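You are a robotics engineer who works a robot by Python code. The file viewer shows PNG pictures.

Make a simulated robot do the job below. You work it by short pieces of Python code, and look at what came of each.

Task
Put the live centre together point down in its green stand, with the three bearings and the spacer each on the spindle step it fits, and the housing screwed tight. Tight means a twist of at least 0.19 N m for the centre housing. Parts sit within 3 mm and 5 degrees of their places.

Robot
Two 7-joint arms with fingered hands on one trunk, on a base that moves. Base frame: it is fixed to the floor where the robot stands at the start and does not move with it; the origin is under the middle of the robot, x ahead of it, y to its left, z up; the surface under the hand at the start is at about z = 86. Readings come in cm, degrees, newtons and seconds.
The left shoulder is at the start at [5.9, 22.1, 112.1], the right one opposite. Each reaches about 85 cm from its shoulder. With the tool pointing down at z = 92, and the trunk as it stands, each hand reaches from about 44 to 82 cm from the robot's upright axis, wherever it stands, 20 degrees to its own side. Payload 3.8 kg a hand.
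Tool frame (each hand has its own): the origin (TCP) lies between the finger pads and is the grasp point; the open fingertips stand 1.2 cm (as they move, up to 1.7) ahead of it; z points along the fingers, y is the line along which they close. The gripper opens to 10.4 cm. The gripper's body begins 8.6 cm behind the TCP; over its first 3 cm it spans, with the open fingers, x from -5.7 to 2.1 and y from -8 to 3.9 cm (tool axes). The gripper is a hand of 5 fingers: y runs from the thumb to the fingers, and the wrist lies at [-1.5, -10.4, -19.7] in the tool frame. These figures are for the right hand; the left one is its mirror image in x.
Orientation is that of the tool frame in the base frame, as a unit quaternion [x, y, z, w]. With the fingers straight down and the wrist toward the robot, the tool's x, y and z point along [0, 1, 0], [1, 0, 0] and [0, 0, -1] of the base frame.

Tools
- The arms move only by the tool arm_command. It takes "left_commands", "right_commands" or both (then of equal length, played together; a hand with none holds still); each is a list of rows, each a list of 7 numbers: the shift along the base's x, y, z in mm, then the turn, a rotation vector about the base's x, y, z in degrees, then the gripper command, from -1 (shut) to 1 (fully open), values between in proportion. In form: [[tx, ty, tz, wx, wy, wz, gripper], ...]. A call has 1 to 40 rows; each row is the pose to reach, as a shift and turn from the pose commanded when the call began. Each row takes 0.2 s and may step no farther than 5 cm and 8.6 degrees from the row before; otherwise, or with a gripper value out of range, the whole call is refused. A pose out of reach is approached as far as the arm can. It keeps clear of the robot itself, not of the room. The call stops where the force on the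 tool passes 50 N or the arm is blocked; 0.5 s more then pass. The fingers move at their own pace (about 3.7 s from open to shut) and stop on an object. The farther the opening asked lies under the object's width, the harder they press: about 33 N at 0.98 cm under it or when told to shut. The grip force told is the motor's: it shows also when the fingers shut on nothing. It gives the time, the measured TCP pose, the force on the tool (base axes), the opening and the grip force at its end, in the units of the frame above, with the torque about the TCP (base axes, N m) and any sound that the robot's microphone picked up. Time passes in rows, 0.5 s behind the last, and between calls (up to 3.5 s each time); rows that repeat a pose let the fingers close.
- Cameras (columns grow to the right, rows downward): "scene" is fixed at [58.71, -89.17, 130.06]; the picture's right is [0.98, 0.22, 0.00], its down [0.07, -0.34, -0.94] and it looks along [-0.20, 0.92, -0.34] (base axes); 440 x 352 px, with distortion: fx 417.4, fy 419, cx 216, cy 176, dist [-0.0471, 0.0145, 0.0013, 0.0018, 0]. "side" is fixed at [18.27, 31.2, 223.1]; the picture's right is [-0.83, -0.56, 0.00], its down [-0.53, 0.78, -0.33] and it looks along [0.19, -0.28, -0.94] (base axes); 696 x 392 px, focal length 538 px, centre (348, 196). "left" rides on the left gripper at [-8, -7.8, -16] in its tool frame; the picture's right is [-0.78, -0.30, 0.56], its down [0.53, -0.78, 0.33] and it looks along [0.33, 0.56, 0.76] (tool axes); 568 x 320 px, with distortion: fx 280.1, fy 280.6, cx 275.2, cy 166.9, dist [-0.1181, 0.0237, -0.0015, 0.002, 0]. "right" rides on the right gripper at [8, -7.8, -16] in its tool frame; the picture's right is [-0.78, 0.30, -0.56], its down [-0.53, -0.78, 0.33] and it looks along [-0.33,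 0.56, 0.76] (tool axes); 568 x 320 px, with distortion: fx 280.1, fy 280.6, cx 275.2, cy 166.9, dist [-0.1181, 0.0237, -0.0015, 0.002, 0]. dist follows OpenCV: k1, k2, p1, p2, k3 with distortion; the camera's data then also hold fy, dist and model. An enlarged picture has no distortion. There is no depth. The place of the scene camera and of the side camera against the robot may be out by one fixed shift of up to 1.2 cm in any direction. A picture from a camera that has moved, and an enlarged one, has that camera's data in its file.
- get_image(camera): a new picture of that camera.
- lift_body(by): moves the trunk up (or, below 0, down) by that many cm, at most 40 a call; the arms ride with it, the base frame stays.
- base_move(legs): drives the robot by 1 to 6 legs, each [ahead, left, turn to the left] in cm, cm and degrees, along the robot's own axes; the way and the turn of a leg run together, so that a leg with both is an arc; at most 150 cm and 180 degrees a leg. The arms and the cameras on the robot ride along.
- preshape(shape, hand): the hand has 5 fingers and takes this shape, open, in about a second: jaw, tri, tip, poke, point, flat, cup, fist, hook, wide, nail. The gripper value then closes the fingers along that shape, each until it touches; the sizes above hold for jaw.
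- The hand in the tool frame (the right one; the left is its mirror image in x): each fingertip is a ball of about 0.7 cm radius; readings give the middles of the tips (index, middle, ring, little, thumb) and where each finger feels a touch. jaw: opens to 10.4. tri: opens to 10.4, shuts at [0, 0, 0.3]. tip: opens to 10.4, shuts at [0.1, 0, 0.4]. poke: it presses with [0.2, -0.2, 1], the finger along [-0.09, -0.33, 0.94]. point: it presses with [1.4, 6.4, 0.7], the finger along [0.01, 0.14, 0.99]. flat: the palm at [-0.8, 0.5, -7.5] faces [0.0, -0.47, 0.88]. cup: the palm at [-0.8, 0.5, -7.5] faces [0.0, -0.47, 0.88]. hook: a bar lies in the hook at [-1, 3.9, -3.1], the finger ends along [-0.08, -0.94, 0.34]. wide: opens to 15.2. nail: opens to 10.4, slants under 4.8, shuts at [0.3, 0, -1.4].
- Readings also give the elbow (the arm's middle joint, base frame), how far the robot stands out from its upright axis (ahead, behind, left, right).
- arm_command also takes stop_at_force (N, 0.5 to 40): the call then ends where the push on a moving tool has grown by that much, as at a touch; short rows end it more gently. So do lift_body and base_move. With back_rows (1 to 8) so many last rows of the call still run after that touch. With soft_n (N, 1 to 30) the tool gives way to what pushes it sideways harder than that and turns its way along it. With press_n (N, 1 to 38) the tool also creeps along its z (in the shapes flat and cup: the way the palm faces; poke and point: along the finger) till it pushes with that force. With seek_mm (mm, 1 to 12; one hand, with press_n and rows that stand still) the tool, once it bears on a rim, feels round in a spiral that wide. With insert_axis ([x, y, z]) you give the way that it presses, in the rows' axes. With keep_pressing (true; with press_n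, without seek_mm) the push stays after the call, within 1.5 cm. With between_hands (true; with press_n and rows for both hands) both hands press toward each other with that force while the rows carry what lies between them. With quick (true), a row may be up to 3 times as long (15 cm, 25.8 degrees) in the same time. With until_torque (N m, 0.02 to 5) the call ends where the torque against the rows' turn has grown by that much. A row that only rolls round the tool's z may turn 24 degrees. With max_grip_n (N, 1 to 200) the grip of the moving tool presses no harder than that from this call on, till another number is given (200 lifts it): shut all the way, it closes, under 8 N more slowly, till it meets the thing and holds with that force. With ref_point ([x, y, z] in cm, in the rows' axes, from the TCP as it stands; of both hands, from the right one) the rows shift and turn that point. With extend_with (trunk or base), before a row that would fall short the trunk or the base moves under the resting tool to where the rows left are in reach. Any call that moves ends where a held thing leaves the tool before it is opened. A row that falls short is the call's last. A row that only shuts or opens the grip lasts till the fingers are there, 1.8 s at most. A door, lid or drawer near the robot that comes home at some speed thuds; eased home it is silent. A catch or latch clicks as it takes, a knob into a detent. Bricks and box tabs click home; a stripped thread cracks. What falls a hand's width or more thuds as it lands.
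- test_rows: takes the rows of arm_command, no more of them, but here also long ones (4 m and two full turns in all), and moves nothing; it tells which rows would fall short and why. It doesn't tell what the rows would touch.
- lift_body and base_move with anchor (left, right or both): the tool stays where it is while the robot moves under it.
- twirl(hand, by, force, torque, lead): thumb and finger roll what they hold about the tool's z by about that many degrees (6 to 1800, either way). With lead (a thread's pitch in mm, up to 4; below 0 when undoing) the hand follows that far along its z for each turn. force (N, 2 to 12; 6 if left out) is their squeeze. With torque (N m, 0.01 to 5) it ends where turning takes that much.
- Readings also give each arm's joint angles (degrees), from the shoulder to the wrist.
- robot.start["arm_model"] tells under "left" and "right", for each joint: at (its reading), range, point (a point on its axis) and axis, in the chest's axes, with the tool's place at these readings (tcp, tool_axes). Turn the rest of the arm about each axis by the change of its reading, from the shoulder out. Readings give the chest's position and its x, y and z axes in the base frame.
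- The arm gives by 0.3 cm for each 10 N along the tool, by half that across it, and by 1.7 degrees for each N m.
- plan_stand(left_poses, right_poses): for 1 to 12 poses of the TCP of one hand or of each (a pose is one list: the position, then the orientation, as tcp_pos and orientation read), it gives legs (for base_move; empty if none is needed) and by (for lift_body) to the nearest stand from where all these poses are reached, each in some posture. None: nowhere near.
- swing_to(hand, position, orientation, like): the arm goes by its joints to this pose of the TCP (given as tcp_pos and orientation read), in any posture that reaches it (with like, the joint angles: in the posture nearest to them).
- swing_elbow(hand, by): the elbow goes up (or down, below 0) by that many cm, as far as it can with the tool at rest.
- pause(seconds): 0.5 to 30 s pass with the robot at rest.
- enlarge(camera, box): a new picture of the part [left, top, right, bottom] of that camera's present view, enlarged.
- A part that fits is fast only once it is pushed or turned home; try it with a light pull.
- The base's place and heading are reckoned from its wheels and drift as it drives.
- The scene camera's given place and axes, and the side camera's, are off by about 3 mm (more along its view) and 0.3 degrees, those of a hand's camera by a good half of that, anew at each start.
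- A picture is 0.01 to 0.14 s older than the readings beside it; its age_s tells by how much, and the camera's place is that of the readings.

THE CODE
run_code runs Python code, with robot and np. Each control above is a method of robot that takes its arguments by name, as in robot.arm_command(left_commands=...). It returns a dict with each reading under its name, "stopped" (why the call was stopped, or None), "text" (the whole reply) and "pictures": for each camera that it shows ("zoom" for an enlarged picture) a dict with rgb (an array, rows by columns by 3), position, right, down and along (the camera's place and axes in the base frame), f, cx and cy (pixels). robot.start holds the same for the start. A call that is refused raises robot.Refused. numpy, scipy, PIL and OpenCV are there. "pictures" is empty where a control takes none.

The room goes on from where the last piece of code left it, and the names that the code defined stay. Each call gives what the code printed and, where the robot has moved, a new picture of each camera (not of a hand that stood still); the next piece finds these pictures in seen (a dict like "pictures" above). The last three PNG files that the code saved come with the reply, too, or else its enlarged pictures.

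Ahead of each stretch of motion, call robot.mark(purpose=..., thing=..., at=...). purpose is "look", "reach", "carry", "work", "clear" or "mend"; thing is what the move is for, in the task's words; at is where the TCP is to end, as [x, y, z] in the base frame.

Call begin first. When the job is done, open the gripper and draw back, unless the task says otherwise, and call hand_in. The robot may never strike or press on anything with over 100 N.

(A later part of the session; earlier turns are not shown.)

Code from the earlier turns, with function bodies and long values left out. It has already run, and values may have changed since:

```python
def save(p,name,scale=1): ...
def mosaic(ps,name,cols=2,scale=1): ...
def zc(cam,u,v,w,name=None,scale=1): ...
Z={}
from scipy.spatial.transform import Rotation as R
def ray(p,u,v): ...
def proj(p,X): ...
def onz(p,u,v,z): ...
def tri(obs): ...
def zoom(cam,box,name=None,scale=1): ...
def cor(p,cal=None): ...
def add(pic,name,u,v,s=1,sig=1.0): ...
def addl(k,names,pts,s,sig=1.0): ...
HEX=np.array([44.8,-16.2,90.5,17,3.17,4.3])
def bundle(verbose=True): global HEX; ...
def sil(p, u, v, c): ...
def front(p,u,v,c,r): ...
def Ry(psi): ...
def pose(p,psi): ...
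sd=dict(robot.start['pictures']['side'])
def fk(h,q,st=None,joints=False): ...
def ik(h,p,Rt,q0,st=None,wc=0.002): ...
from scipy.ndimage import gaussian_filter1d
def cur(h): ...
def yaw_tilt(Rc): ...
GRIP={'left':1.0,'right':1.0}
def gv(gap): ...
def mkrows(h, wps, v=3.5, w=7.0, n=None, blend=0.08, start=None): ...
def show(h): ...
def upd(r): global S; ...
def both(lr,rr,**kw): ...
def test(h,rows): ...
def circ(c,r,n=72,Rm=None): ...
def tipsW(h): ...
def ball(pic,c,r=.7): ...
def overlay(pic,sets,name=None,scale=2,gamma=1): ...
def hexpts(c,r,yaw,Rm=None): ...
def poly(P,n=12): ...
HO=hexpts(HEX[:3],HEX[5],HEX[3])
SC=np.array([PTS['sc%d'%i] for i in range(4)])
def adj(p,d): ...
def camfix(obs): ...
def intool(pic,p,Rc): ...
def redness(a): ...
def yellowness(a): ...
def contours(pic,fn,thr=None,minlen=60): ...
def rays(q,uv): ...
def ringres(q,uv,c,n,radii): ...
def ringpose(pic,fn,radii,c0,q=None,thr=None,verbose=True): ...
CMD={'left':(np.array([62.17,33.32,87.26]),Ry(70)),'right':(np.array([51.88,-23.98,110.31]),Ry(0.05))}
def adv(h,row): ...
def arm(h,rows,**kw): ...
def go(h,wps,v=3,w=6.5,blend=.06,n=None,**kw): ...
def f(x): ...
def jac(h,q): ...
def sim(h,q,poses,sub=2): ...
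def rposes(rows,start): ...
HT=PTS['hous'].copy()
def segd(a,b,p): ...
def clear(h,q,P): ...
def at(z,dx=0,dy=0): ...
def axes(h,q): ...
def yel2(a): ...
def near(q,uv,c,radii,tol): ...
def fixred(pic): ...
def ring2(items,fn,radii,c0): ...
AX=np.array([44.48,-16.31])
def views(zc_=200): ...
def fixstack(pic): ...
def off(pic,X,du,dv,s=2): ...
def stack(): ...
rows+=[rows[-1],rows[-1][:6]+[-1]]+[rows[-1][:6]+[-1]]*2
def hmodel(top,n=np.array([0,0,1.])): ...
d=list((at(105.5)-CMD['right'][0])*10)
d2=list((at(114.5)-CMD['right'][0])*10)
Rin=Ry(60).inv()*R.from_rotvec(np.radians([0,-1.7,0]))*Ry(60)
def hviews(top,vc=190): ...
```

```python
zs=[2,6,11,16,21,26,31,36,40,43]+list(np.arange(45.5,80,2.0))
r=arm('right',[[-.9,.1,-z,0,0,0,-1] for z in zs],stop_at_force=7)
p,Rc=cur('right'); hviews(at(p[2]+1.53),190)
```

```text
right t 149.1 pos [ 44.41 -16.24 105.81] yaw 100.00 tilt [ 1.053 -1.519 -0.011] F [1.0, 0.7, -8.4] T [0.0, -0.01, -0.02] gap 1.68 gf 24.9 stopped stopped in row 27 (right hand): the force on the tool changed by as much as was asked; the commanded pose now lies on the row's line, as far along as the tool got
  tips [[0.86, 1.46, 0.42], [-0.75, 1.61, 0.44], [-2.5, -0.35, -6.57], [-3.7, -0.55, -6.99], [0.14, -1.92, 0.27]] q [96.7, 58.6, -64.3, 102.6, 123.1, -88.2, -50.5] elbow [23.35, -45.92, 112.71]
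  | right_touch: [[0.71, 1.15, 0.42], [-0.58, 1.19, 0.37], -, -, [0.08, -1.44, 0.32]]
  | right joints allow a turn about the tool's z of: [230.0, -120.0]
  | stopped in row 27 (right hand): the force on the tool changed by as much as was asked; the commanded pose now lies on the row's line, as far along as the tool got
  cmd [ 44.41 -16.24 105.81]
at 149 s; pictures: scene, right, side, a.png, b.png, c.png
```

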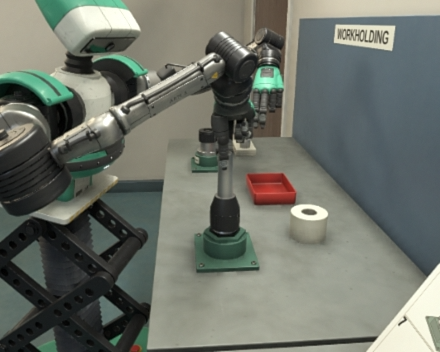

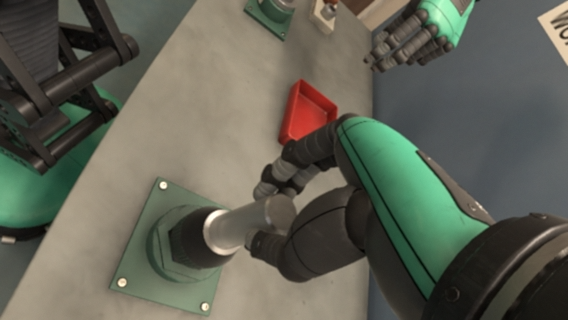

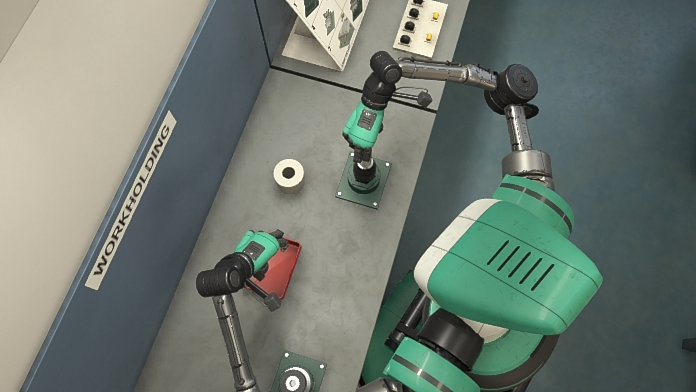

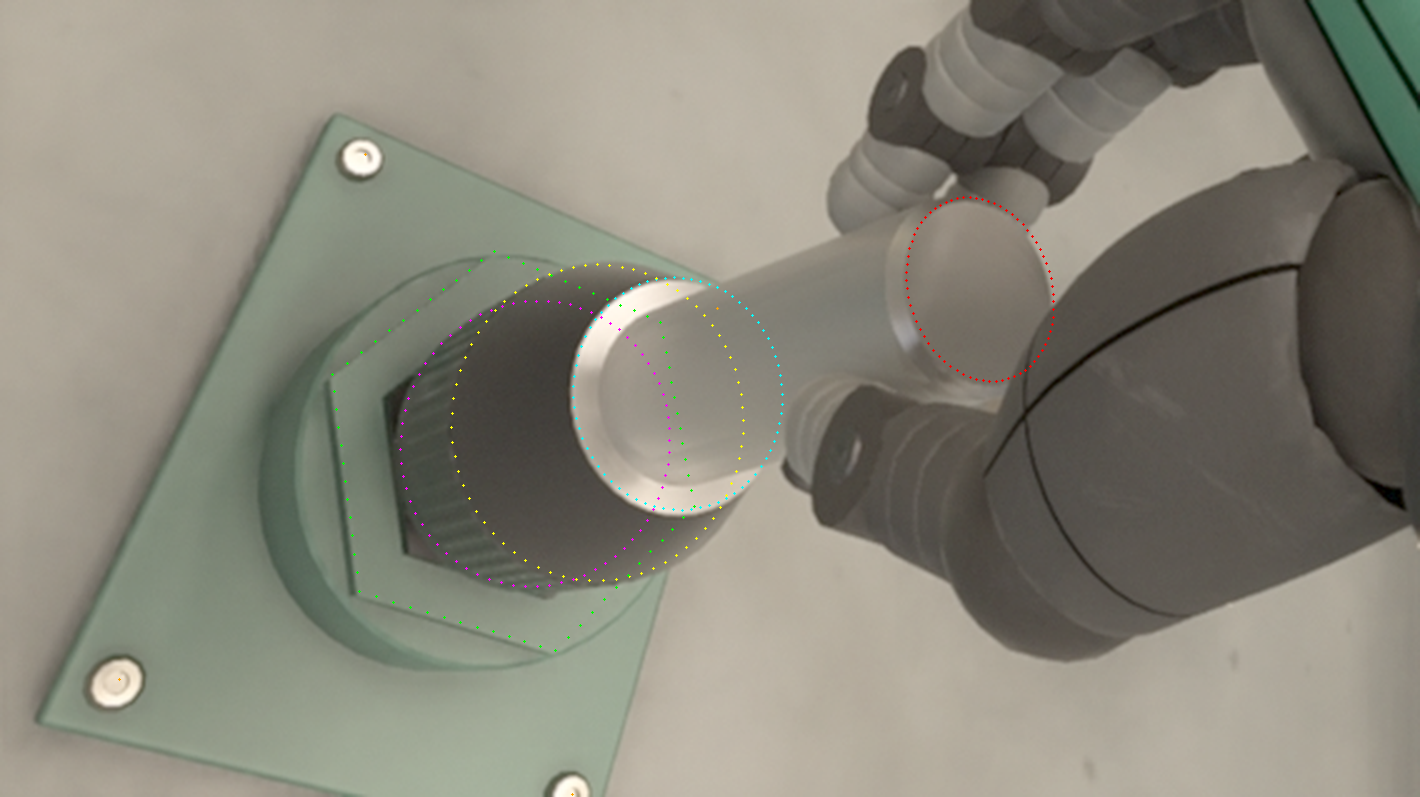

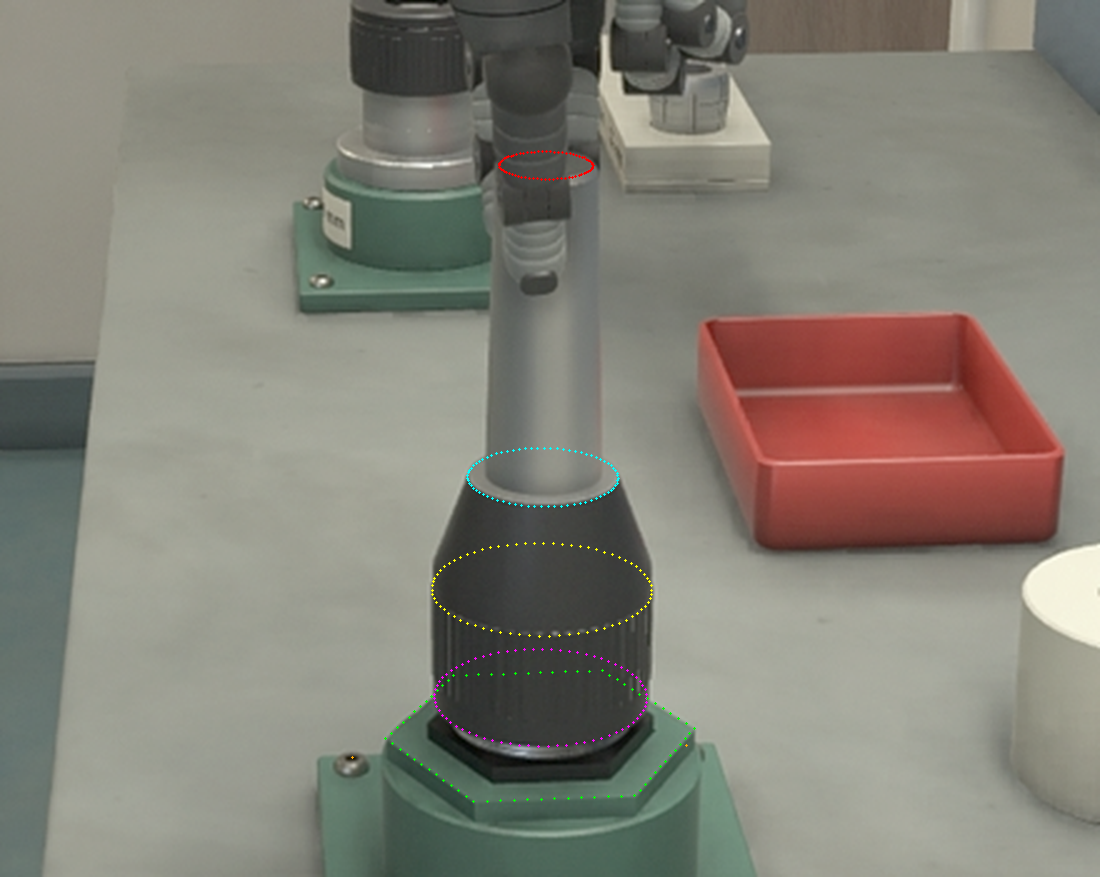

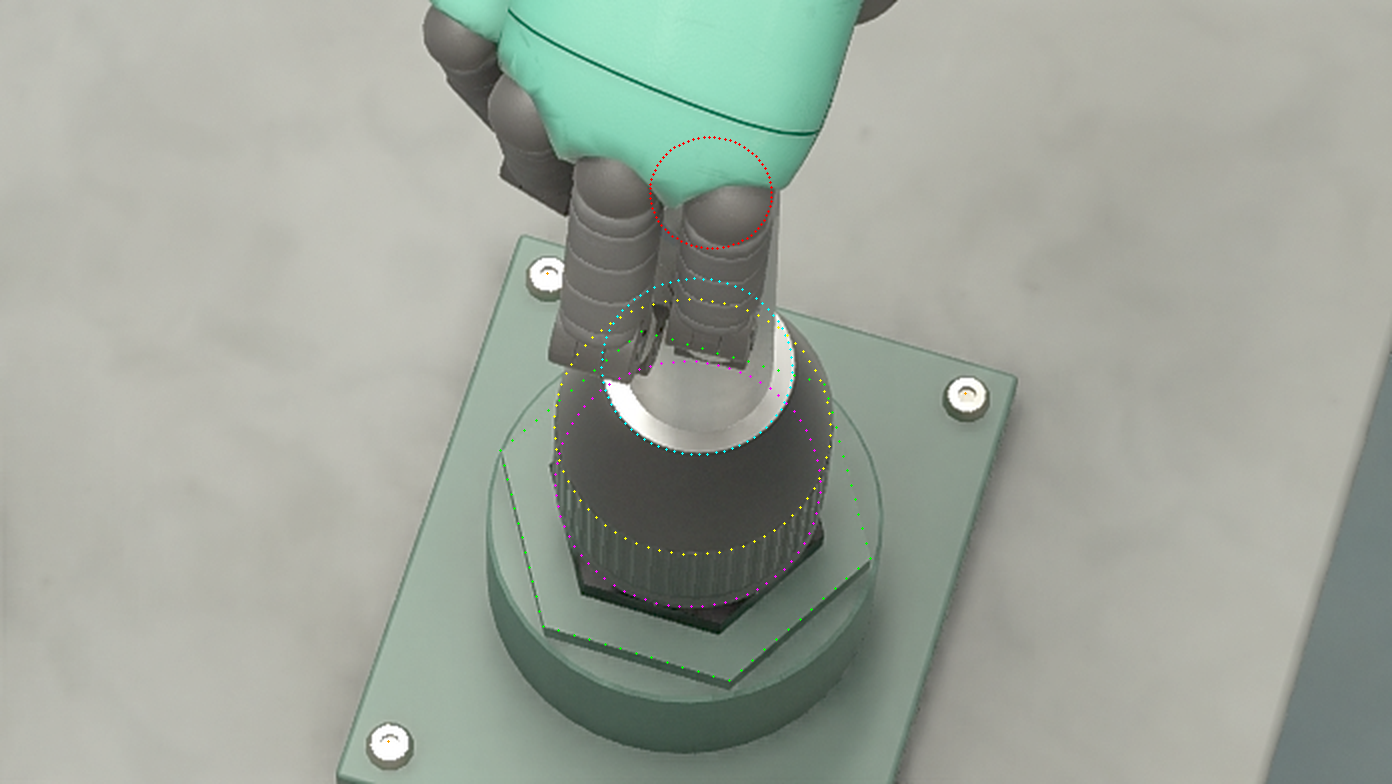

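```python
def gapview(name='a.png',zb=None):
    Z['g']=zc('scene',226,222,74); a=np.array(Z['g']['rgb']).astype(float).mean(-1)
    # front edge of the bright shoulder -> its height
    q=cor(Z['g']); dirn=q['position'][:2]-AX; dirn/=np.linalg.norm(dirn)
    zz=np.arange(97.3,99.6,.01); out=[]
    from scipy.ndimage import map_coordinates
    for ang in (-30,-15,0,15,30):
        dd=R.from_euler('z',ang,degrees=True).apply(np.r_[dirn,0])[:2]*2.0
        uv=proj(q,np.array([at(z,*dd) for z in zz])); v=map_coordinates(a,[uv[:,1]-.5,uv[:,0]-.5],order=1); g=np.gradient(gaussian_filter1d(v,3)); out.append(zz[g.argmax()])
    zsh=np.median(out); print('shoulder z',zsh,np.array(out),'bottom',zsh-6.5)
    overlay(Z['g'],[circ(at(zsh),2.0),circ(at(zsh-6.5),2.9),poly(hexpts(at(91.55),3.105,HEX[3]))],name,scale=2.5,gamma=.5); return zsh
gapview('a.png')
robot.mark(purpose='work',thing='screw the housing tight',at=list(at(105.2)))
rows=[[0,0,0,0,0,0,-1]]*2+[[0,0,0,0,0,-a,-1] for a in [3]+list(range(8,113,8))+[117,120]]
r=arm('right',rows,press_n=5,until_torque=0.25)
gapview('b.png');
```

```text
shoulder z 98.77000000000075 [98.77 98.77 98.77 98.77 98.77] bottom 92.27000000000075
right t 153.3 pos [ 44.22 -16.25 105.69] yaw -20.03 tilt [-1.615 -0.291 -0.01 ] F [3.1, -1.1, -3.1] T [0.0, 0.01, 0.05] gap 1.7 gf 25.0 stopped None
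  tips [[0.94, 1.37, 0.42], [-0.75, 1.61, 0.44], [-2.5, -0.35, -6.57], [-3.7, -0.55, -6.99], [0.14, -1.92, 0.27]] q [106.6, 53.0, -71.3, 129.1, 69.3, -109.4, 86.6] elbow [25.45, -43.87, 115.64]
  | right_touch: [[0.83, 1.1, 0.42], [-0.62, 1.17, 0.48], -, -, [0.09, -1.37, 0.29]]
  | right joints allow a turn about the tool's z of: [110.0, -240.0]
  cmd [ 44.22 -16.25 105.69]
shoulder z 98.75000000000074 [98.74 98.75 98.75 98.76 98.77] bottom 92.25000000000074
at 153 s; pictures: scene, right, side, a.png, b.png
```

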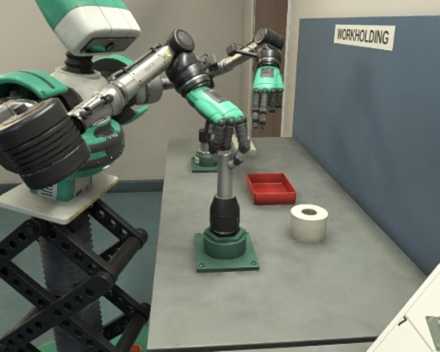

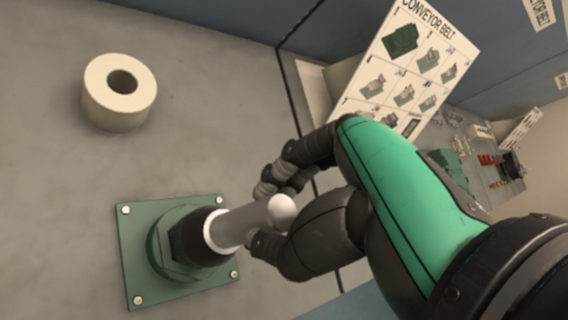

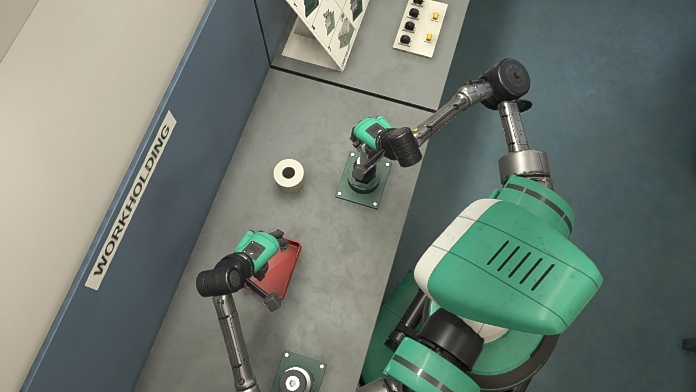

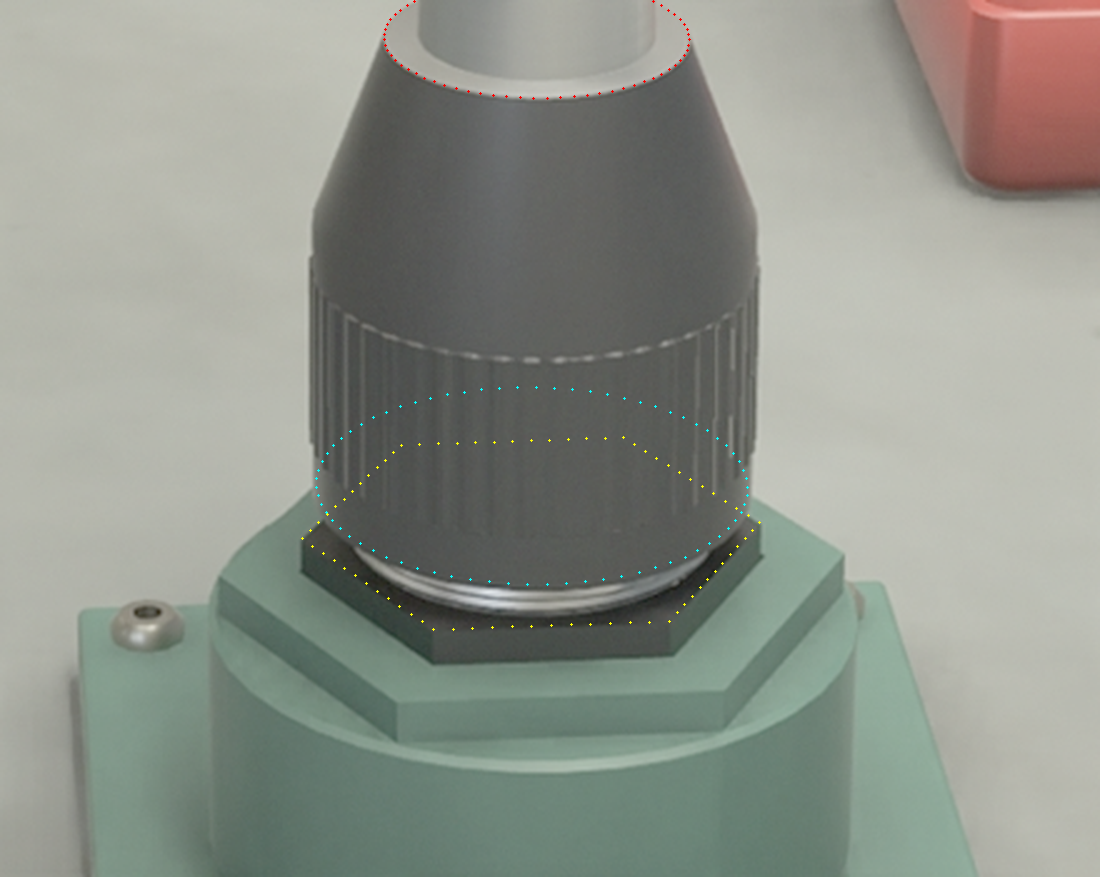

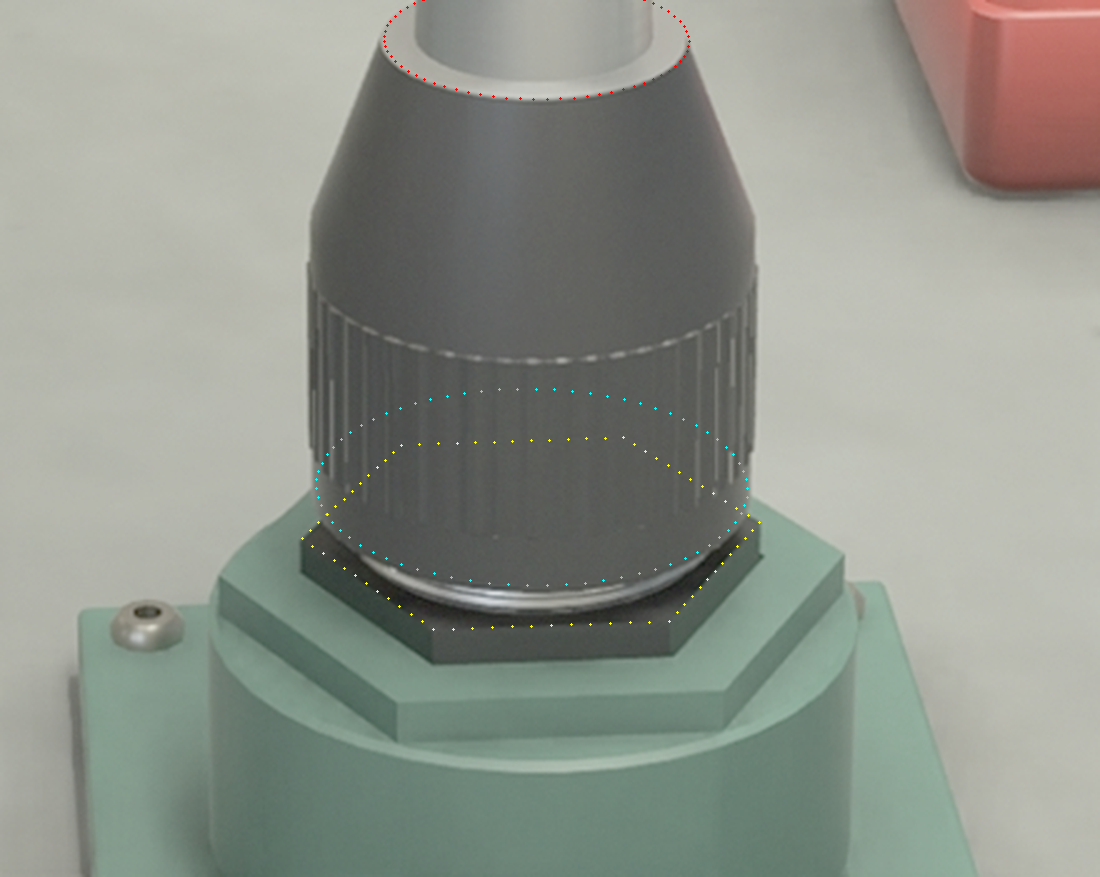

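```python
r=upd(robot.preshape(shape='tip',hand='right')); GRIP['right']=1.0; show('right')
p,Rc=cur('right'); CMD['right']=(p,Rc)
rows=mkrows('right',[(at(105.55,.03,-.04),35,gv(4.0))],w=6,start=CMD['right'])
for r_ in rows: r_[6]=gv(4.0)
r=arm('right',rows)
gapview('a.png'); Z['r_a']=zc('right',235,228,260); Z['c_b']=zc('scene',226,160,74); tw=tipsW('right')
overlay(Z['r_a'],hmodel(at(107.35))+[ball(Z['r_a'],tw[i]) for i in (0,4)],'b.png',scale=2,gamma=.7)
overlay(Z['c_b'],hmodel(at(107.35))+[ball(Z['c_b'],tw[i]) for i in (0,4)],'c.png',scale=2,gamma=.7);
```

```text
right t 154.2 pos [ 44.24 -16.28 105.65] yaw -20.03 tilt [-1.681 -0.197 -0.01 ] F [-0.5, -0.1, 1.0] T [-0.05, 0.0, -0.02] gap 9.3 gf 0.0 stopped None
  tips [[0.1, 5.59, 0.3], [-0.82, -0.38, -4.49], [-2.45, -0.75, -5.73], [-3.68, -0.74, -6.65], [-0.02, -5.76, 0.11]] q [106.4, 53.2, -71.3, 129.3, 69.4, -109.3, 86.5] elbow [25.35, -43.95, 115.57]
right t 157.3 pos [ 44.48 -16.25 105.54] yaw 35.08 tilt [-0.313 -0.354 -0.   ] F [-0.4, 0.1, 0.2] T [0.03, 0.0, 0.01] gap 3.77 gf 0.1 stopped None
  tips [[-0.08, 2.72, 0.38], [-0.94, -0.38, -4.68], [-2.56, -0.66, -5.62], [-3.53, -0.79, -6.22], [-0.01, -2.84, 0.25]] q [101.3, 69.3, -66.8, 126.1, 90.2, -75.5, 23.8] elbow [18.82, -48.64, 113.91]
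  | right joints allow a turn about the tool's z of: [170.0, -180.0]
  cmd [ 44.51 -16.35 105.55]
shoulder z 98.73000000000073 [98.73 98.73 98.73 98.73 98.73] bottom 92.23000000000073
at 157 s; pictures: scene, right, side, a.png, b.png, c.png
```

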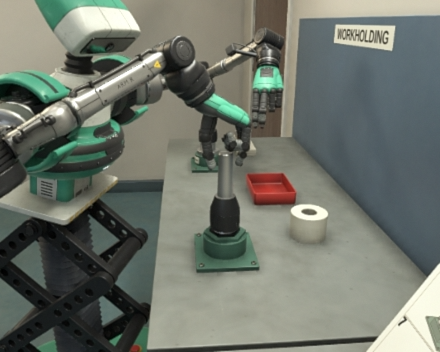

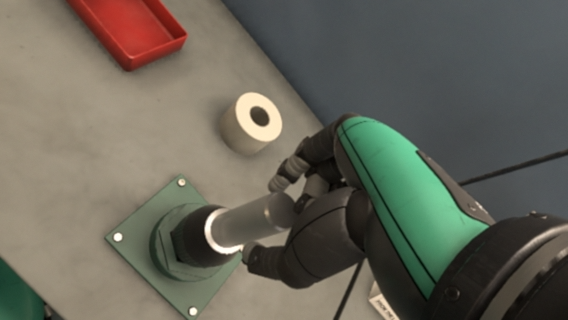

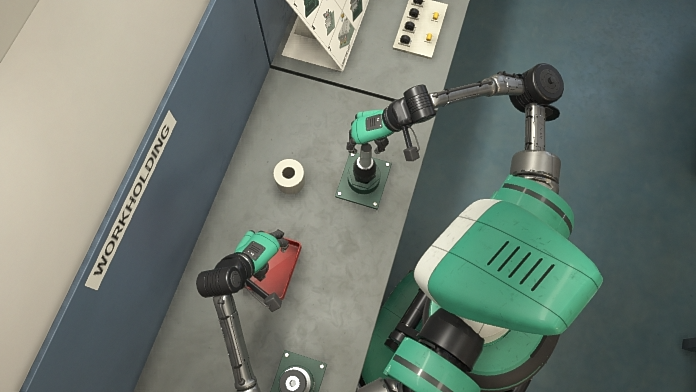

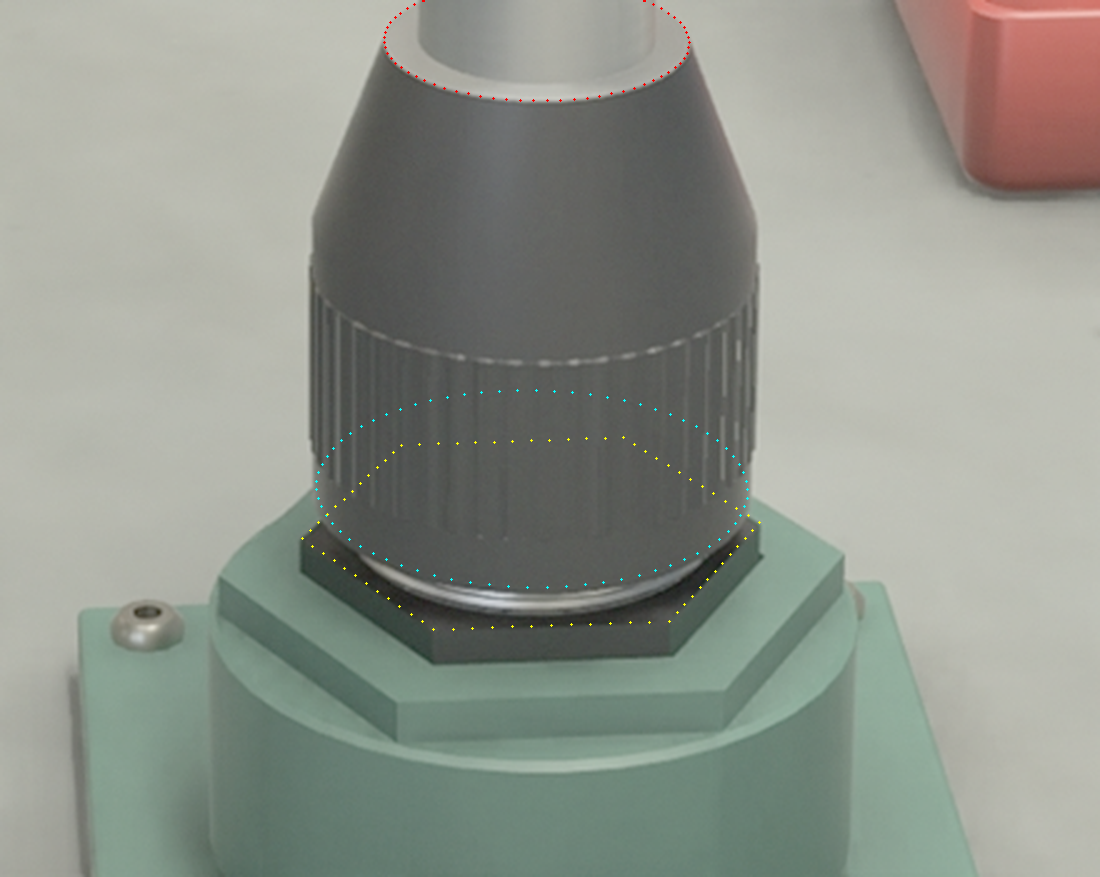

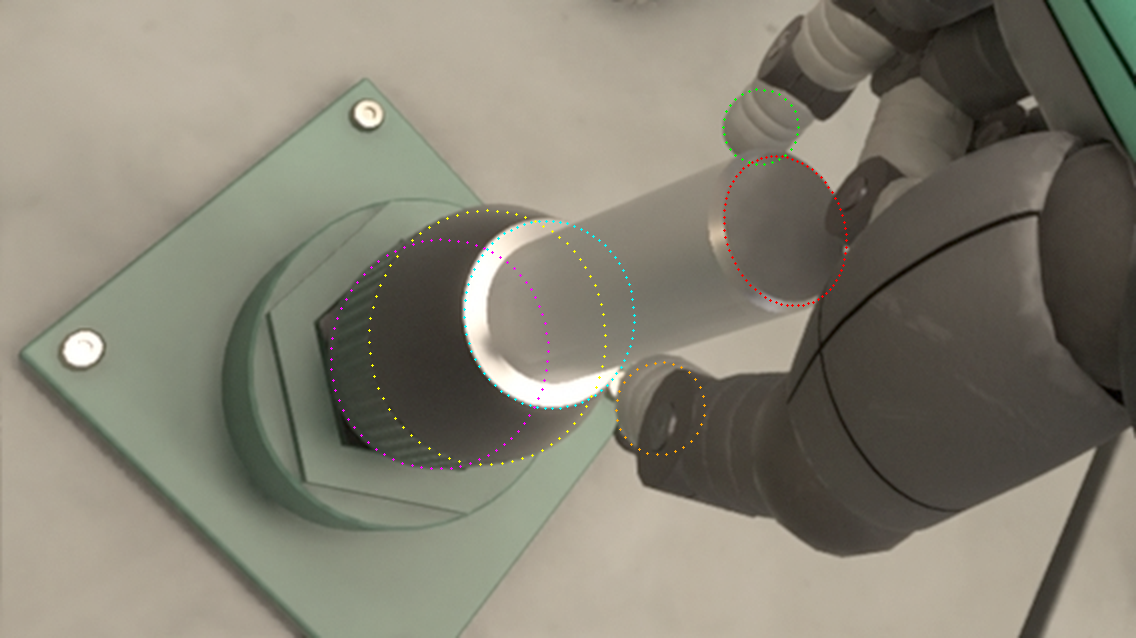

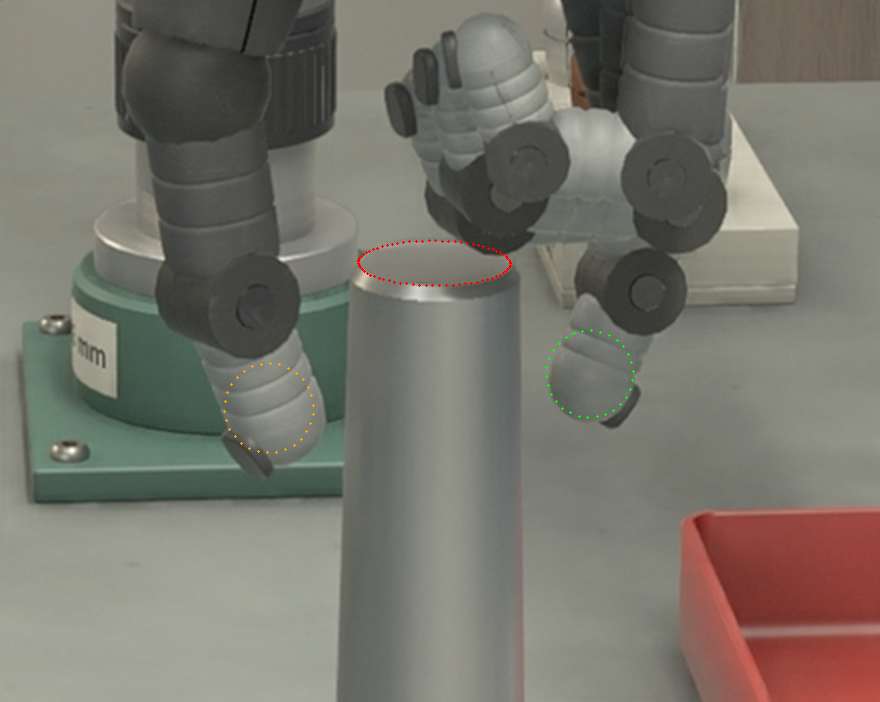

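```python
r=arm('right',[[0,0,3,0,0,0,gv(3.3)],[0,0,6,0,0,0,gv(3.3)]])
r=upd(robot.twirl(hand='right',by=360,force=8,torque=0.28,lead=1.5)); show('right')
gapview('a.png'); Z['c_b']=zc('scene',226,160,74); tw=tipsW('right')
overlay(Z['c_b'],hmodel(at(107.35))+[ball(Z['c_b'],tw[i]) for i in (0,4)],'c.png',scale=2,gamma=.7);
```

```text
right t 158.7 pos [ 44.66 -16.35 106.09] yaw 35.08 tilt [-0.313 -0.354 -0.   ] F [-1.0, -0.7, 1.0] T [0.01, -0.02, 0.01] gap 3.46 gf 0.1 stopped None
  tips [[-0.03, 2.38, 0.41], [-0.94, -0.38, -4.68], [-2.48, -0.71, -5.52], [-3.72, -0.84, -6.23], [0.01, -2.49, 0.28]] q [101.7, 68.9, -66.3, 125.5, 90.8, -76.2, 23.6] elbow [18.83, -48.28, 113.88]
  | right joints allow a turn about the tool's z of: [170.0, -180.0]
  cmd [ 44.51 -16.35 106.15]
right t 183.3 pos [ 44.6  -16.46 106.01] yaw 34.82 tilt [-0.362 -0.199  0.   ] F [0.7, 0.5, 0.3] T [0.01, 0.0, -0.01] gap 2.38 gf 0.0 stopped None
  tips [[0.84, 2.02, 0.46], [-0.77, -0.43, -5.07], [-2.5, -0.78, -5.79], [-3.7, -0.65, -6.36], [-0.88, -2.1, 0.32]] q [101.5, 68.9, -66.4, 125.5, 90.6, -76.1, 23.5] elbow [18.83, -48.28, 113.88]
  | left_mean force: [0.09, 0.0, 0.02]
  | right_mean force: [-0.51, -0.25, 0.17]
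  | fingers rolled: 366.0
  | strokes: 11
shoulder z 98.52000000000062 [98.52 98.52 98.52 98.52 98.52] bottom 92.02000000000062
at 183 s; pictures: scene, right, side, a.png, c.png
```

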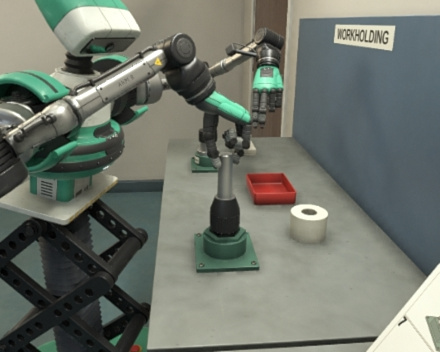

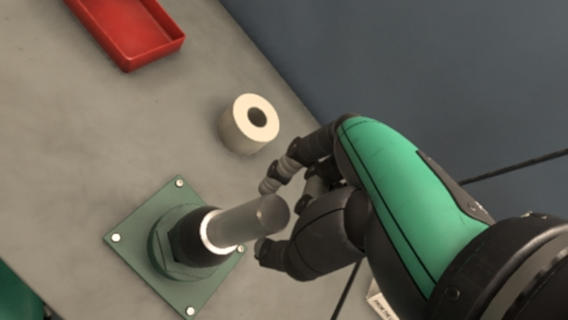

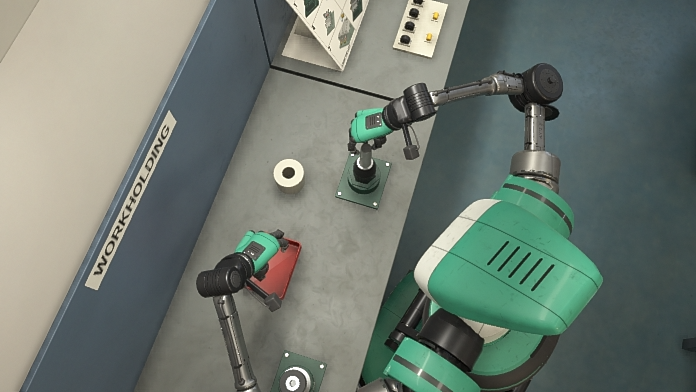

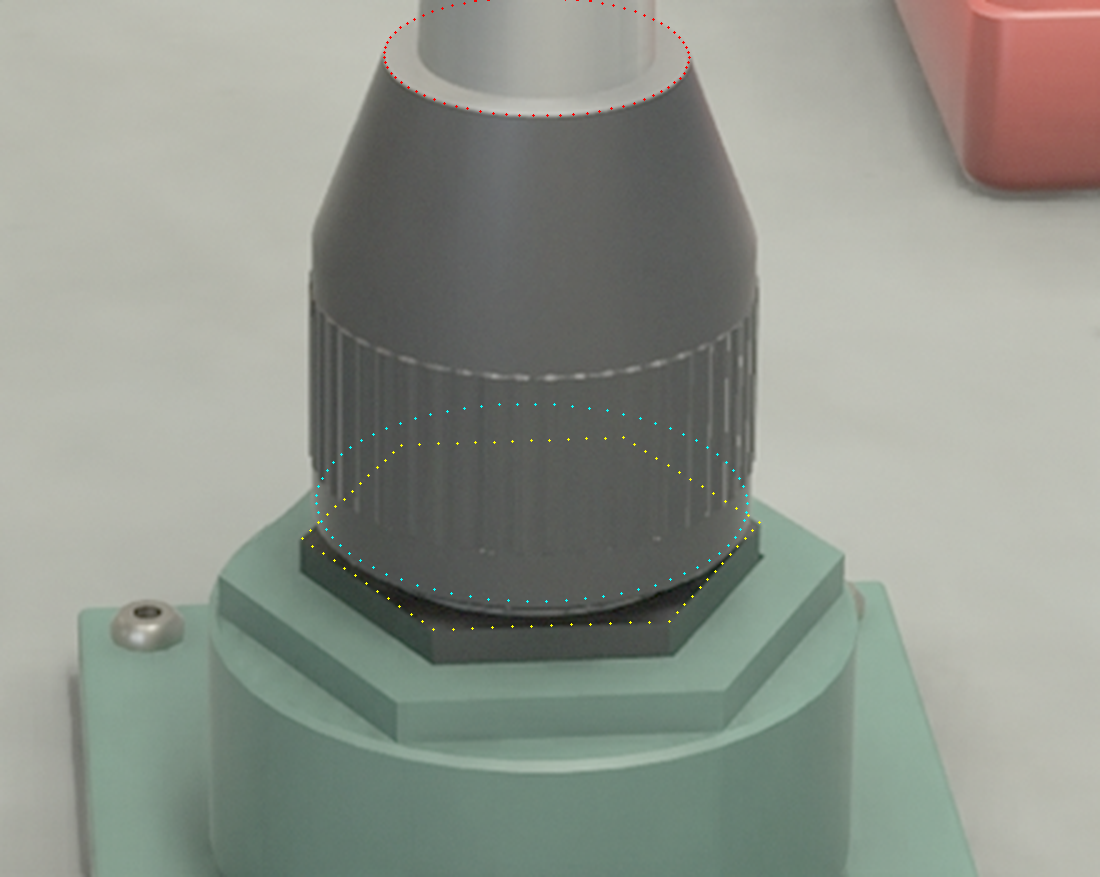

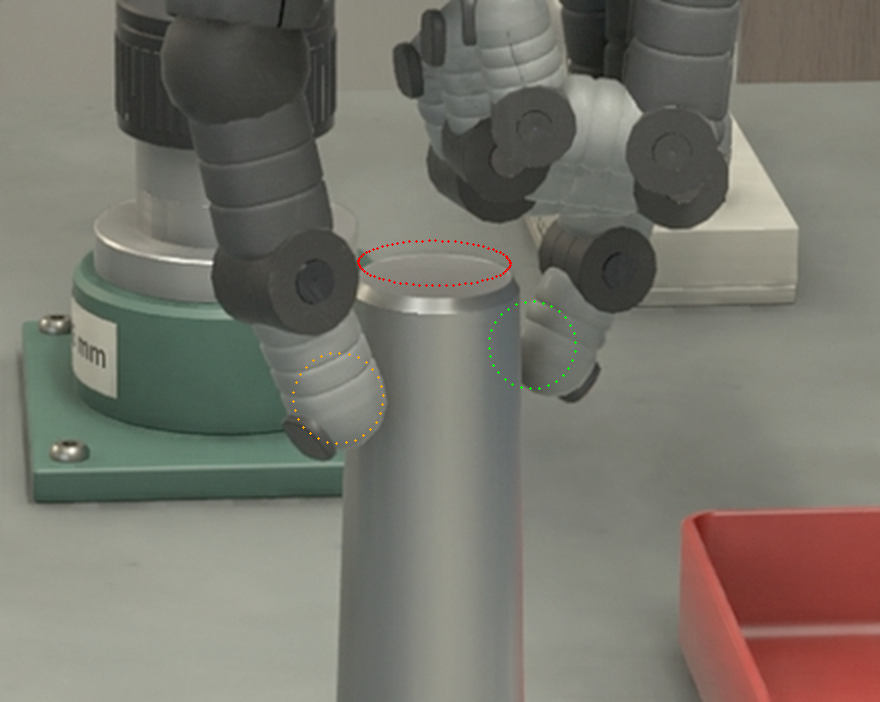

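```python
r=upd(robot.twirl(hand='right',by=900,force=8,torque=0.28,lead=2.0)); show('right')
gapview('a.png'); Z['c_b']=zc('scene',226,160,74); tw=tipsW('right')
overlay(Z['c_b'],hmodel(at(106.7))+[ball(Z['c_b'],tw[i]) for i in (0,4)],'c.png',scale=2,gamma=.7);
```

```text
right t 237.4 pos [ 44.67 -16.48 105.42] yaw 34.82 tilt [-0.362 -0.199  0.   ] F [0.1, -1.0, 0.3] T [0.03, 0.01, -0.02] gap 2.65 gf 0.1 stopped None
  tips [[0.6, 2.13, 0.36], [-0.81, -0.31, -5.08], [-2.52, -0.79, -5.92], [-3.75, -0.67, -6.51], [-0.72, -2.05, 0.29]] q [100.9, 69.3, -66.6, 125.9, 90.0, -75.5, 23.6] elbow [18.72, -48.45, 113.7]
  | left_mean force: [0.03, -0.14, -0.03]
  | right_mean force: [-1.5, -1.16, 0.09]
  | fingers rolled: 899.0
  | strokes: 26
shoulder z 98.19000000000045 [98.19 98.19 98.19 98.19 98.19] bottom 91.69000000000045
at 237 s; pictures: scene, right, side, a.png, c.png
```

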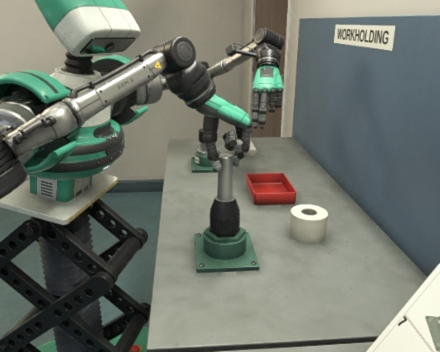

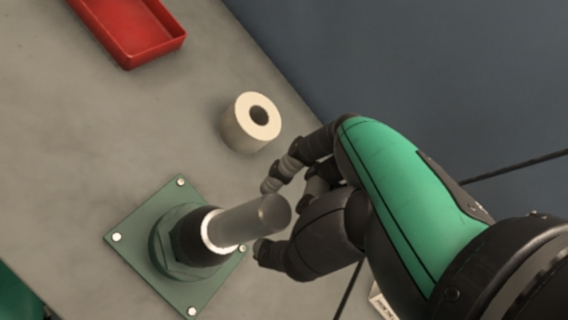

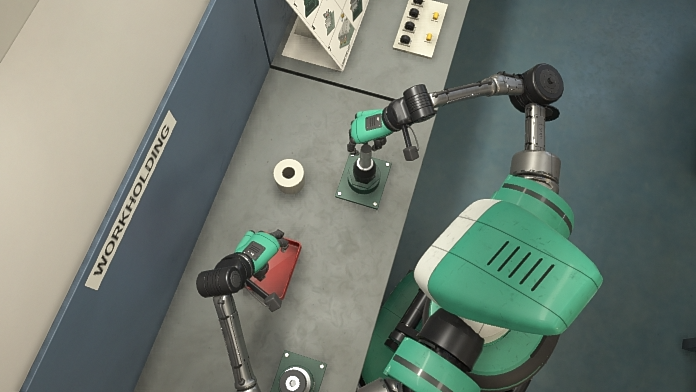

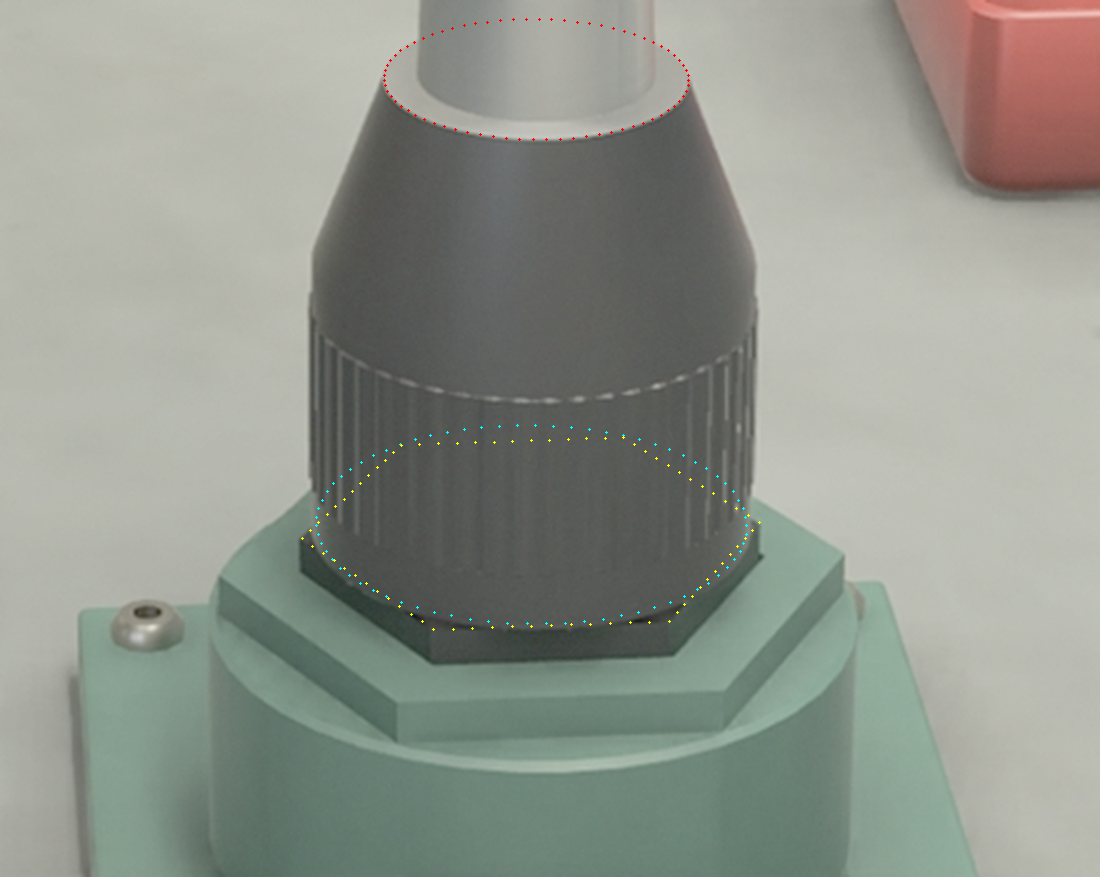

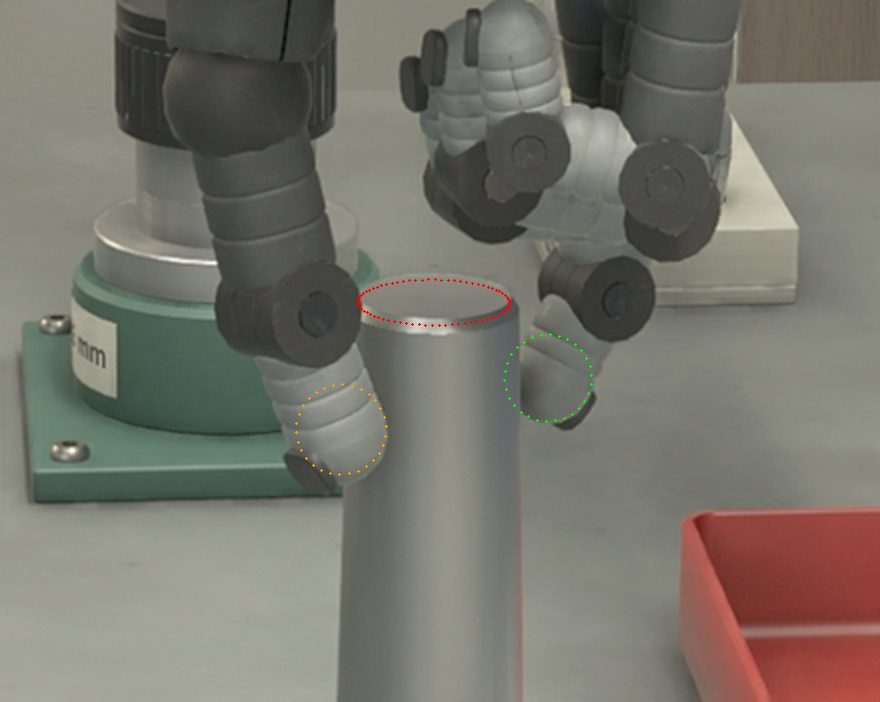

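```python
Z['r_a']=zc('right',235,228,260)
overlay(Z['r_a'],hmodel(at(106.8))+[SC],'a.png',scale=2,gamma=.7)
r=upd(robot.preshape(shape='tri',hand='right')); GRIP['right']=1.0; show('right')
p,Rc=cur('right'); CMD['right']=(p,Rc); d=(np.array([44.50,-16.33])-p[:2])*10
rows=[[d[0],d[1],-2,.2,.2,0,gv(3.6)]]*2+[[d[0],d[1],-2,.2,.2,0,gv(3.5)]]
r=arm('right',rows)
Z['r_a']=zc('right',235,228,260)
overlay(Z['r_a'],hmodel(at(106.8))+[SC],'b.png',scale=2,gamma=.7);
```

```text
right t 238.3 pos [ 44.24 -16.41 107.3 ] yaw 34.74 tilt [ 0.165 -2.155 -0.018] F [-4.7, -2.3, 31.9] T [0.14, -0.6, -0.02] gap 8.31 gf 0.0 stopped None
  tips [[0.74, 5.67, 0.46], [-1.03, 2.45, -0.51], [-2.41, -0.68, -5.59], [-3.57, -0.81, -6.16], [0.11, -5.8, 0.15]] q [101.9, 69.2, -65.6, 125.7, 90.4, -75.8, 23.6] elbow [18.72, -48.39, 114.05]
  | right_touch: [-, [-0.7, 1.93, 0.12], -, -, -]
right t 241.5 pos [ 45.06 -15.9  107.45] yaw 35.27 tilt [ 2.925 -3.58   0.013] F [3.4, 4.6, 37.6] T [1.37, -1.19, -0.01] gap 4.12 gf 0.0 stopped None
  tips [[1.12, 4.34, 0.45], [-0.88, 2.46, 0.22], [-2.39, -0.72, -5.76], [-3.7, -0.67, -6.34], [-0.07, -2.24, 0.29]] q [101.0, 70.3, -65.0, 125.8, 90.7, -72.1, 23.1] elbow [18.01, -48.97, 113.83]
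  | left_mean force: [-0.09, -0.15, -0.05]
  | right_mean force: [2.16, 5.67, 24.98]
  | right_touch: [[1.16, 4.68, 1.13], -, -, -, -]
  | right joints allow a turn about the tool's z of: [170.0, -180.0]
  cmd [ 44.5  -16.33 107.1 ]
at 242 s; pictures: scene, right, left, side, a.png, b.png
```

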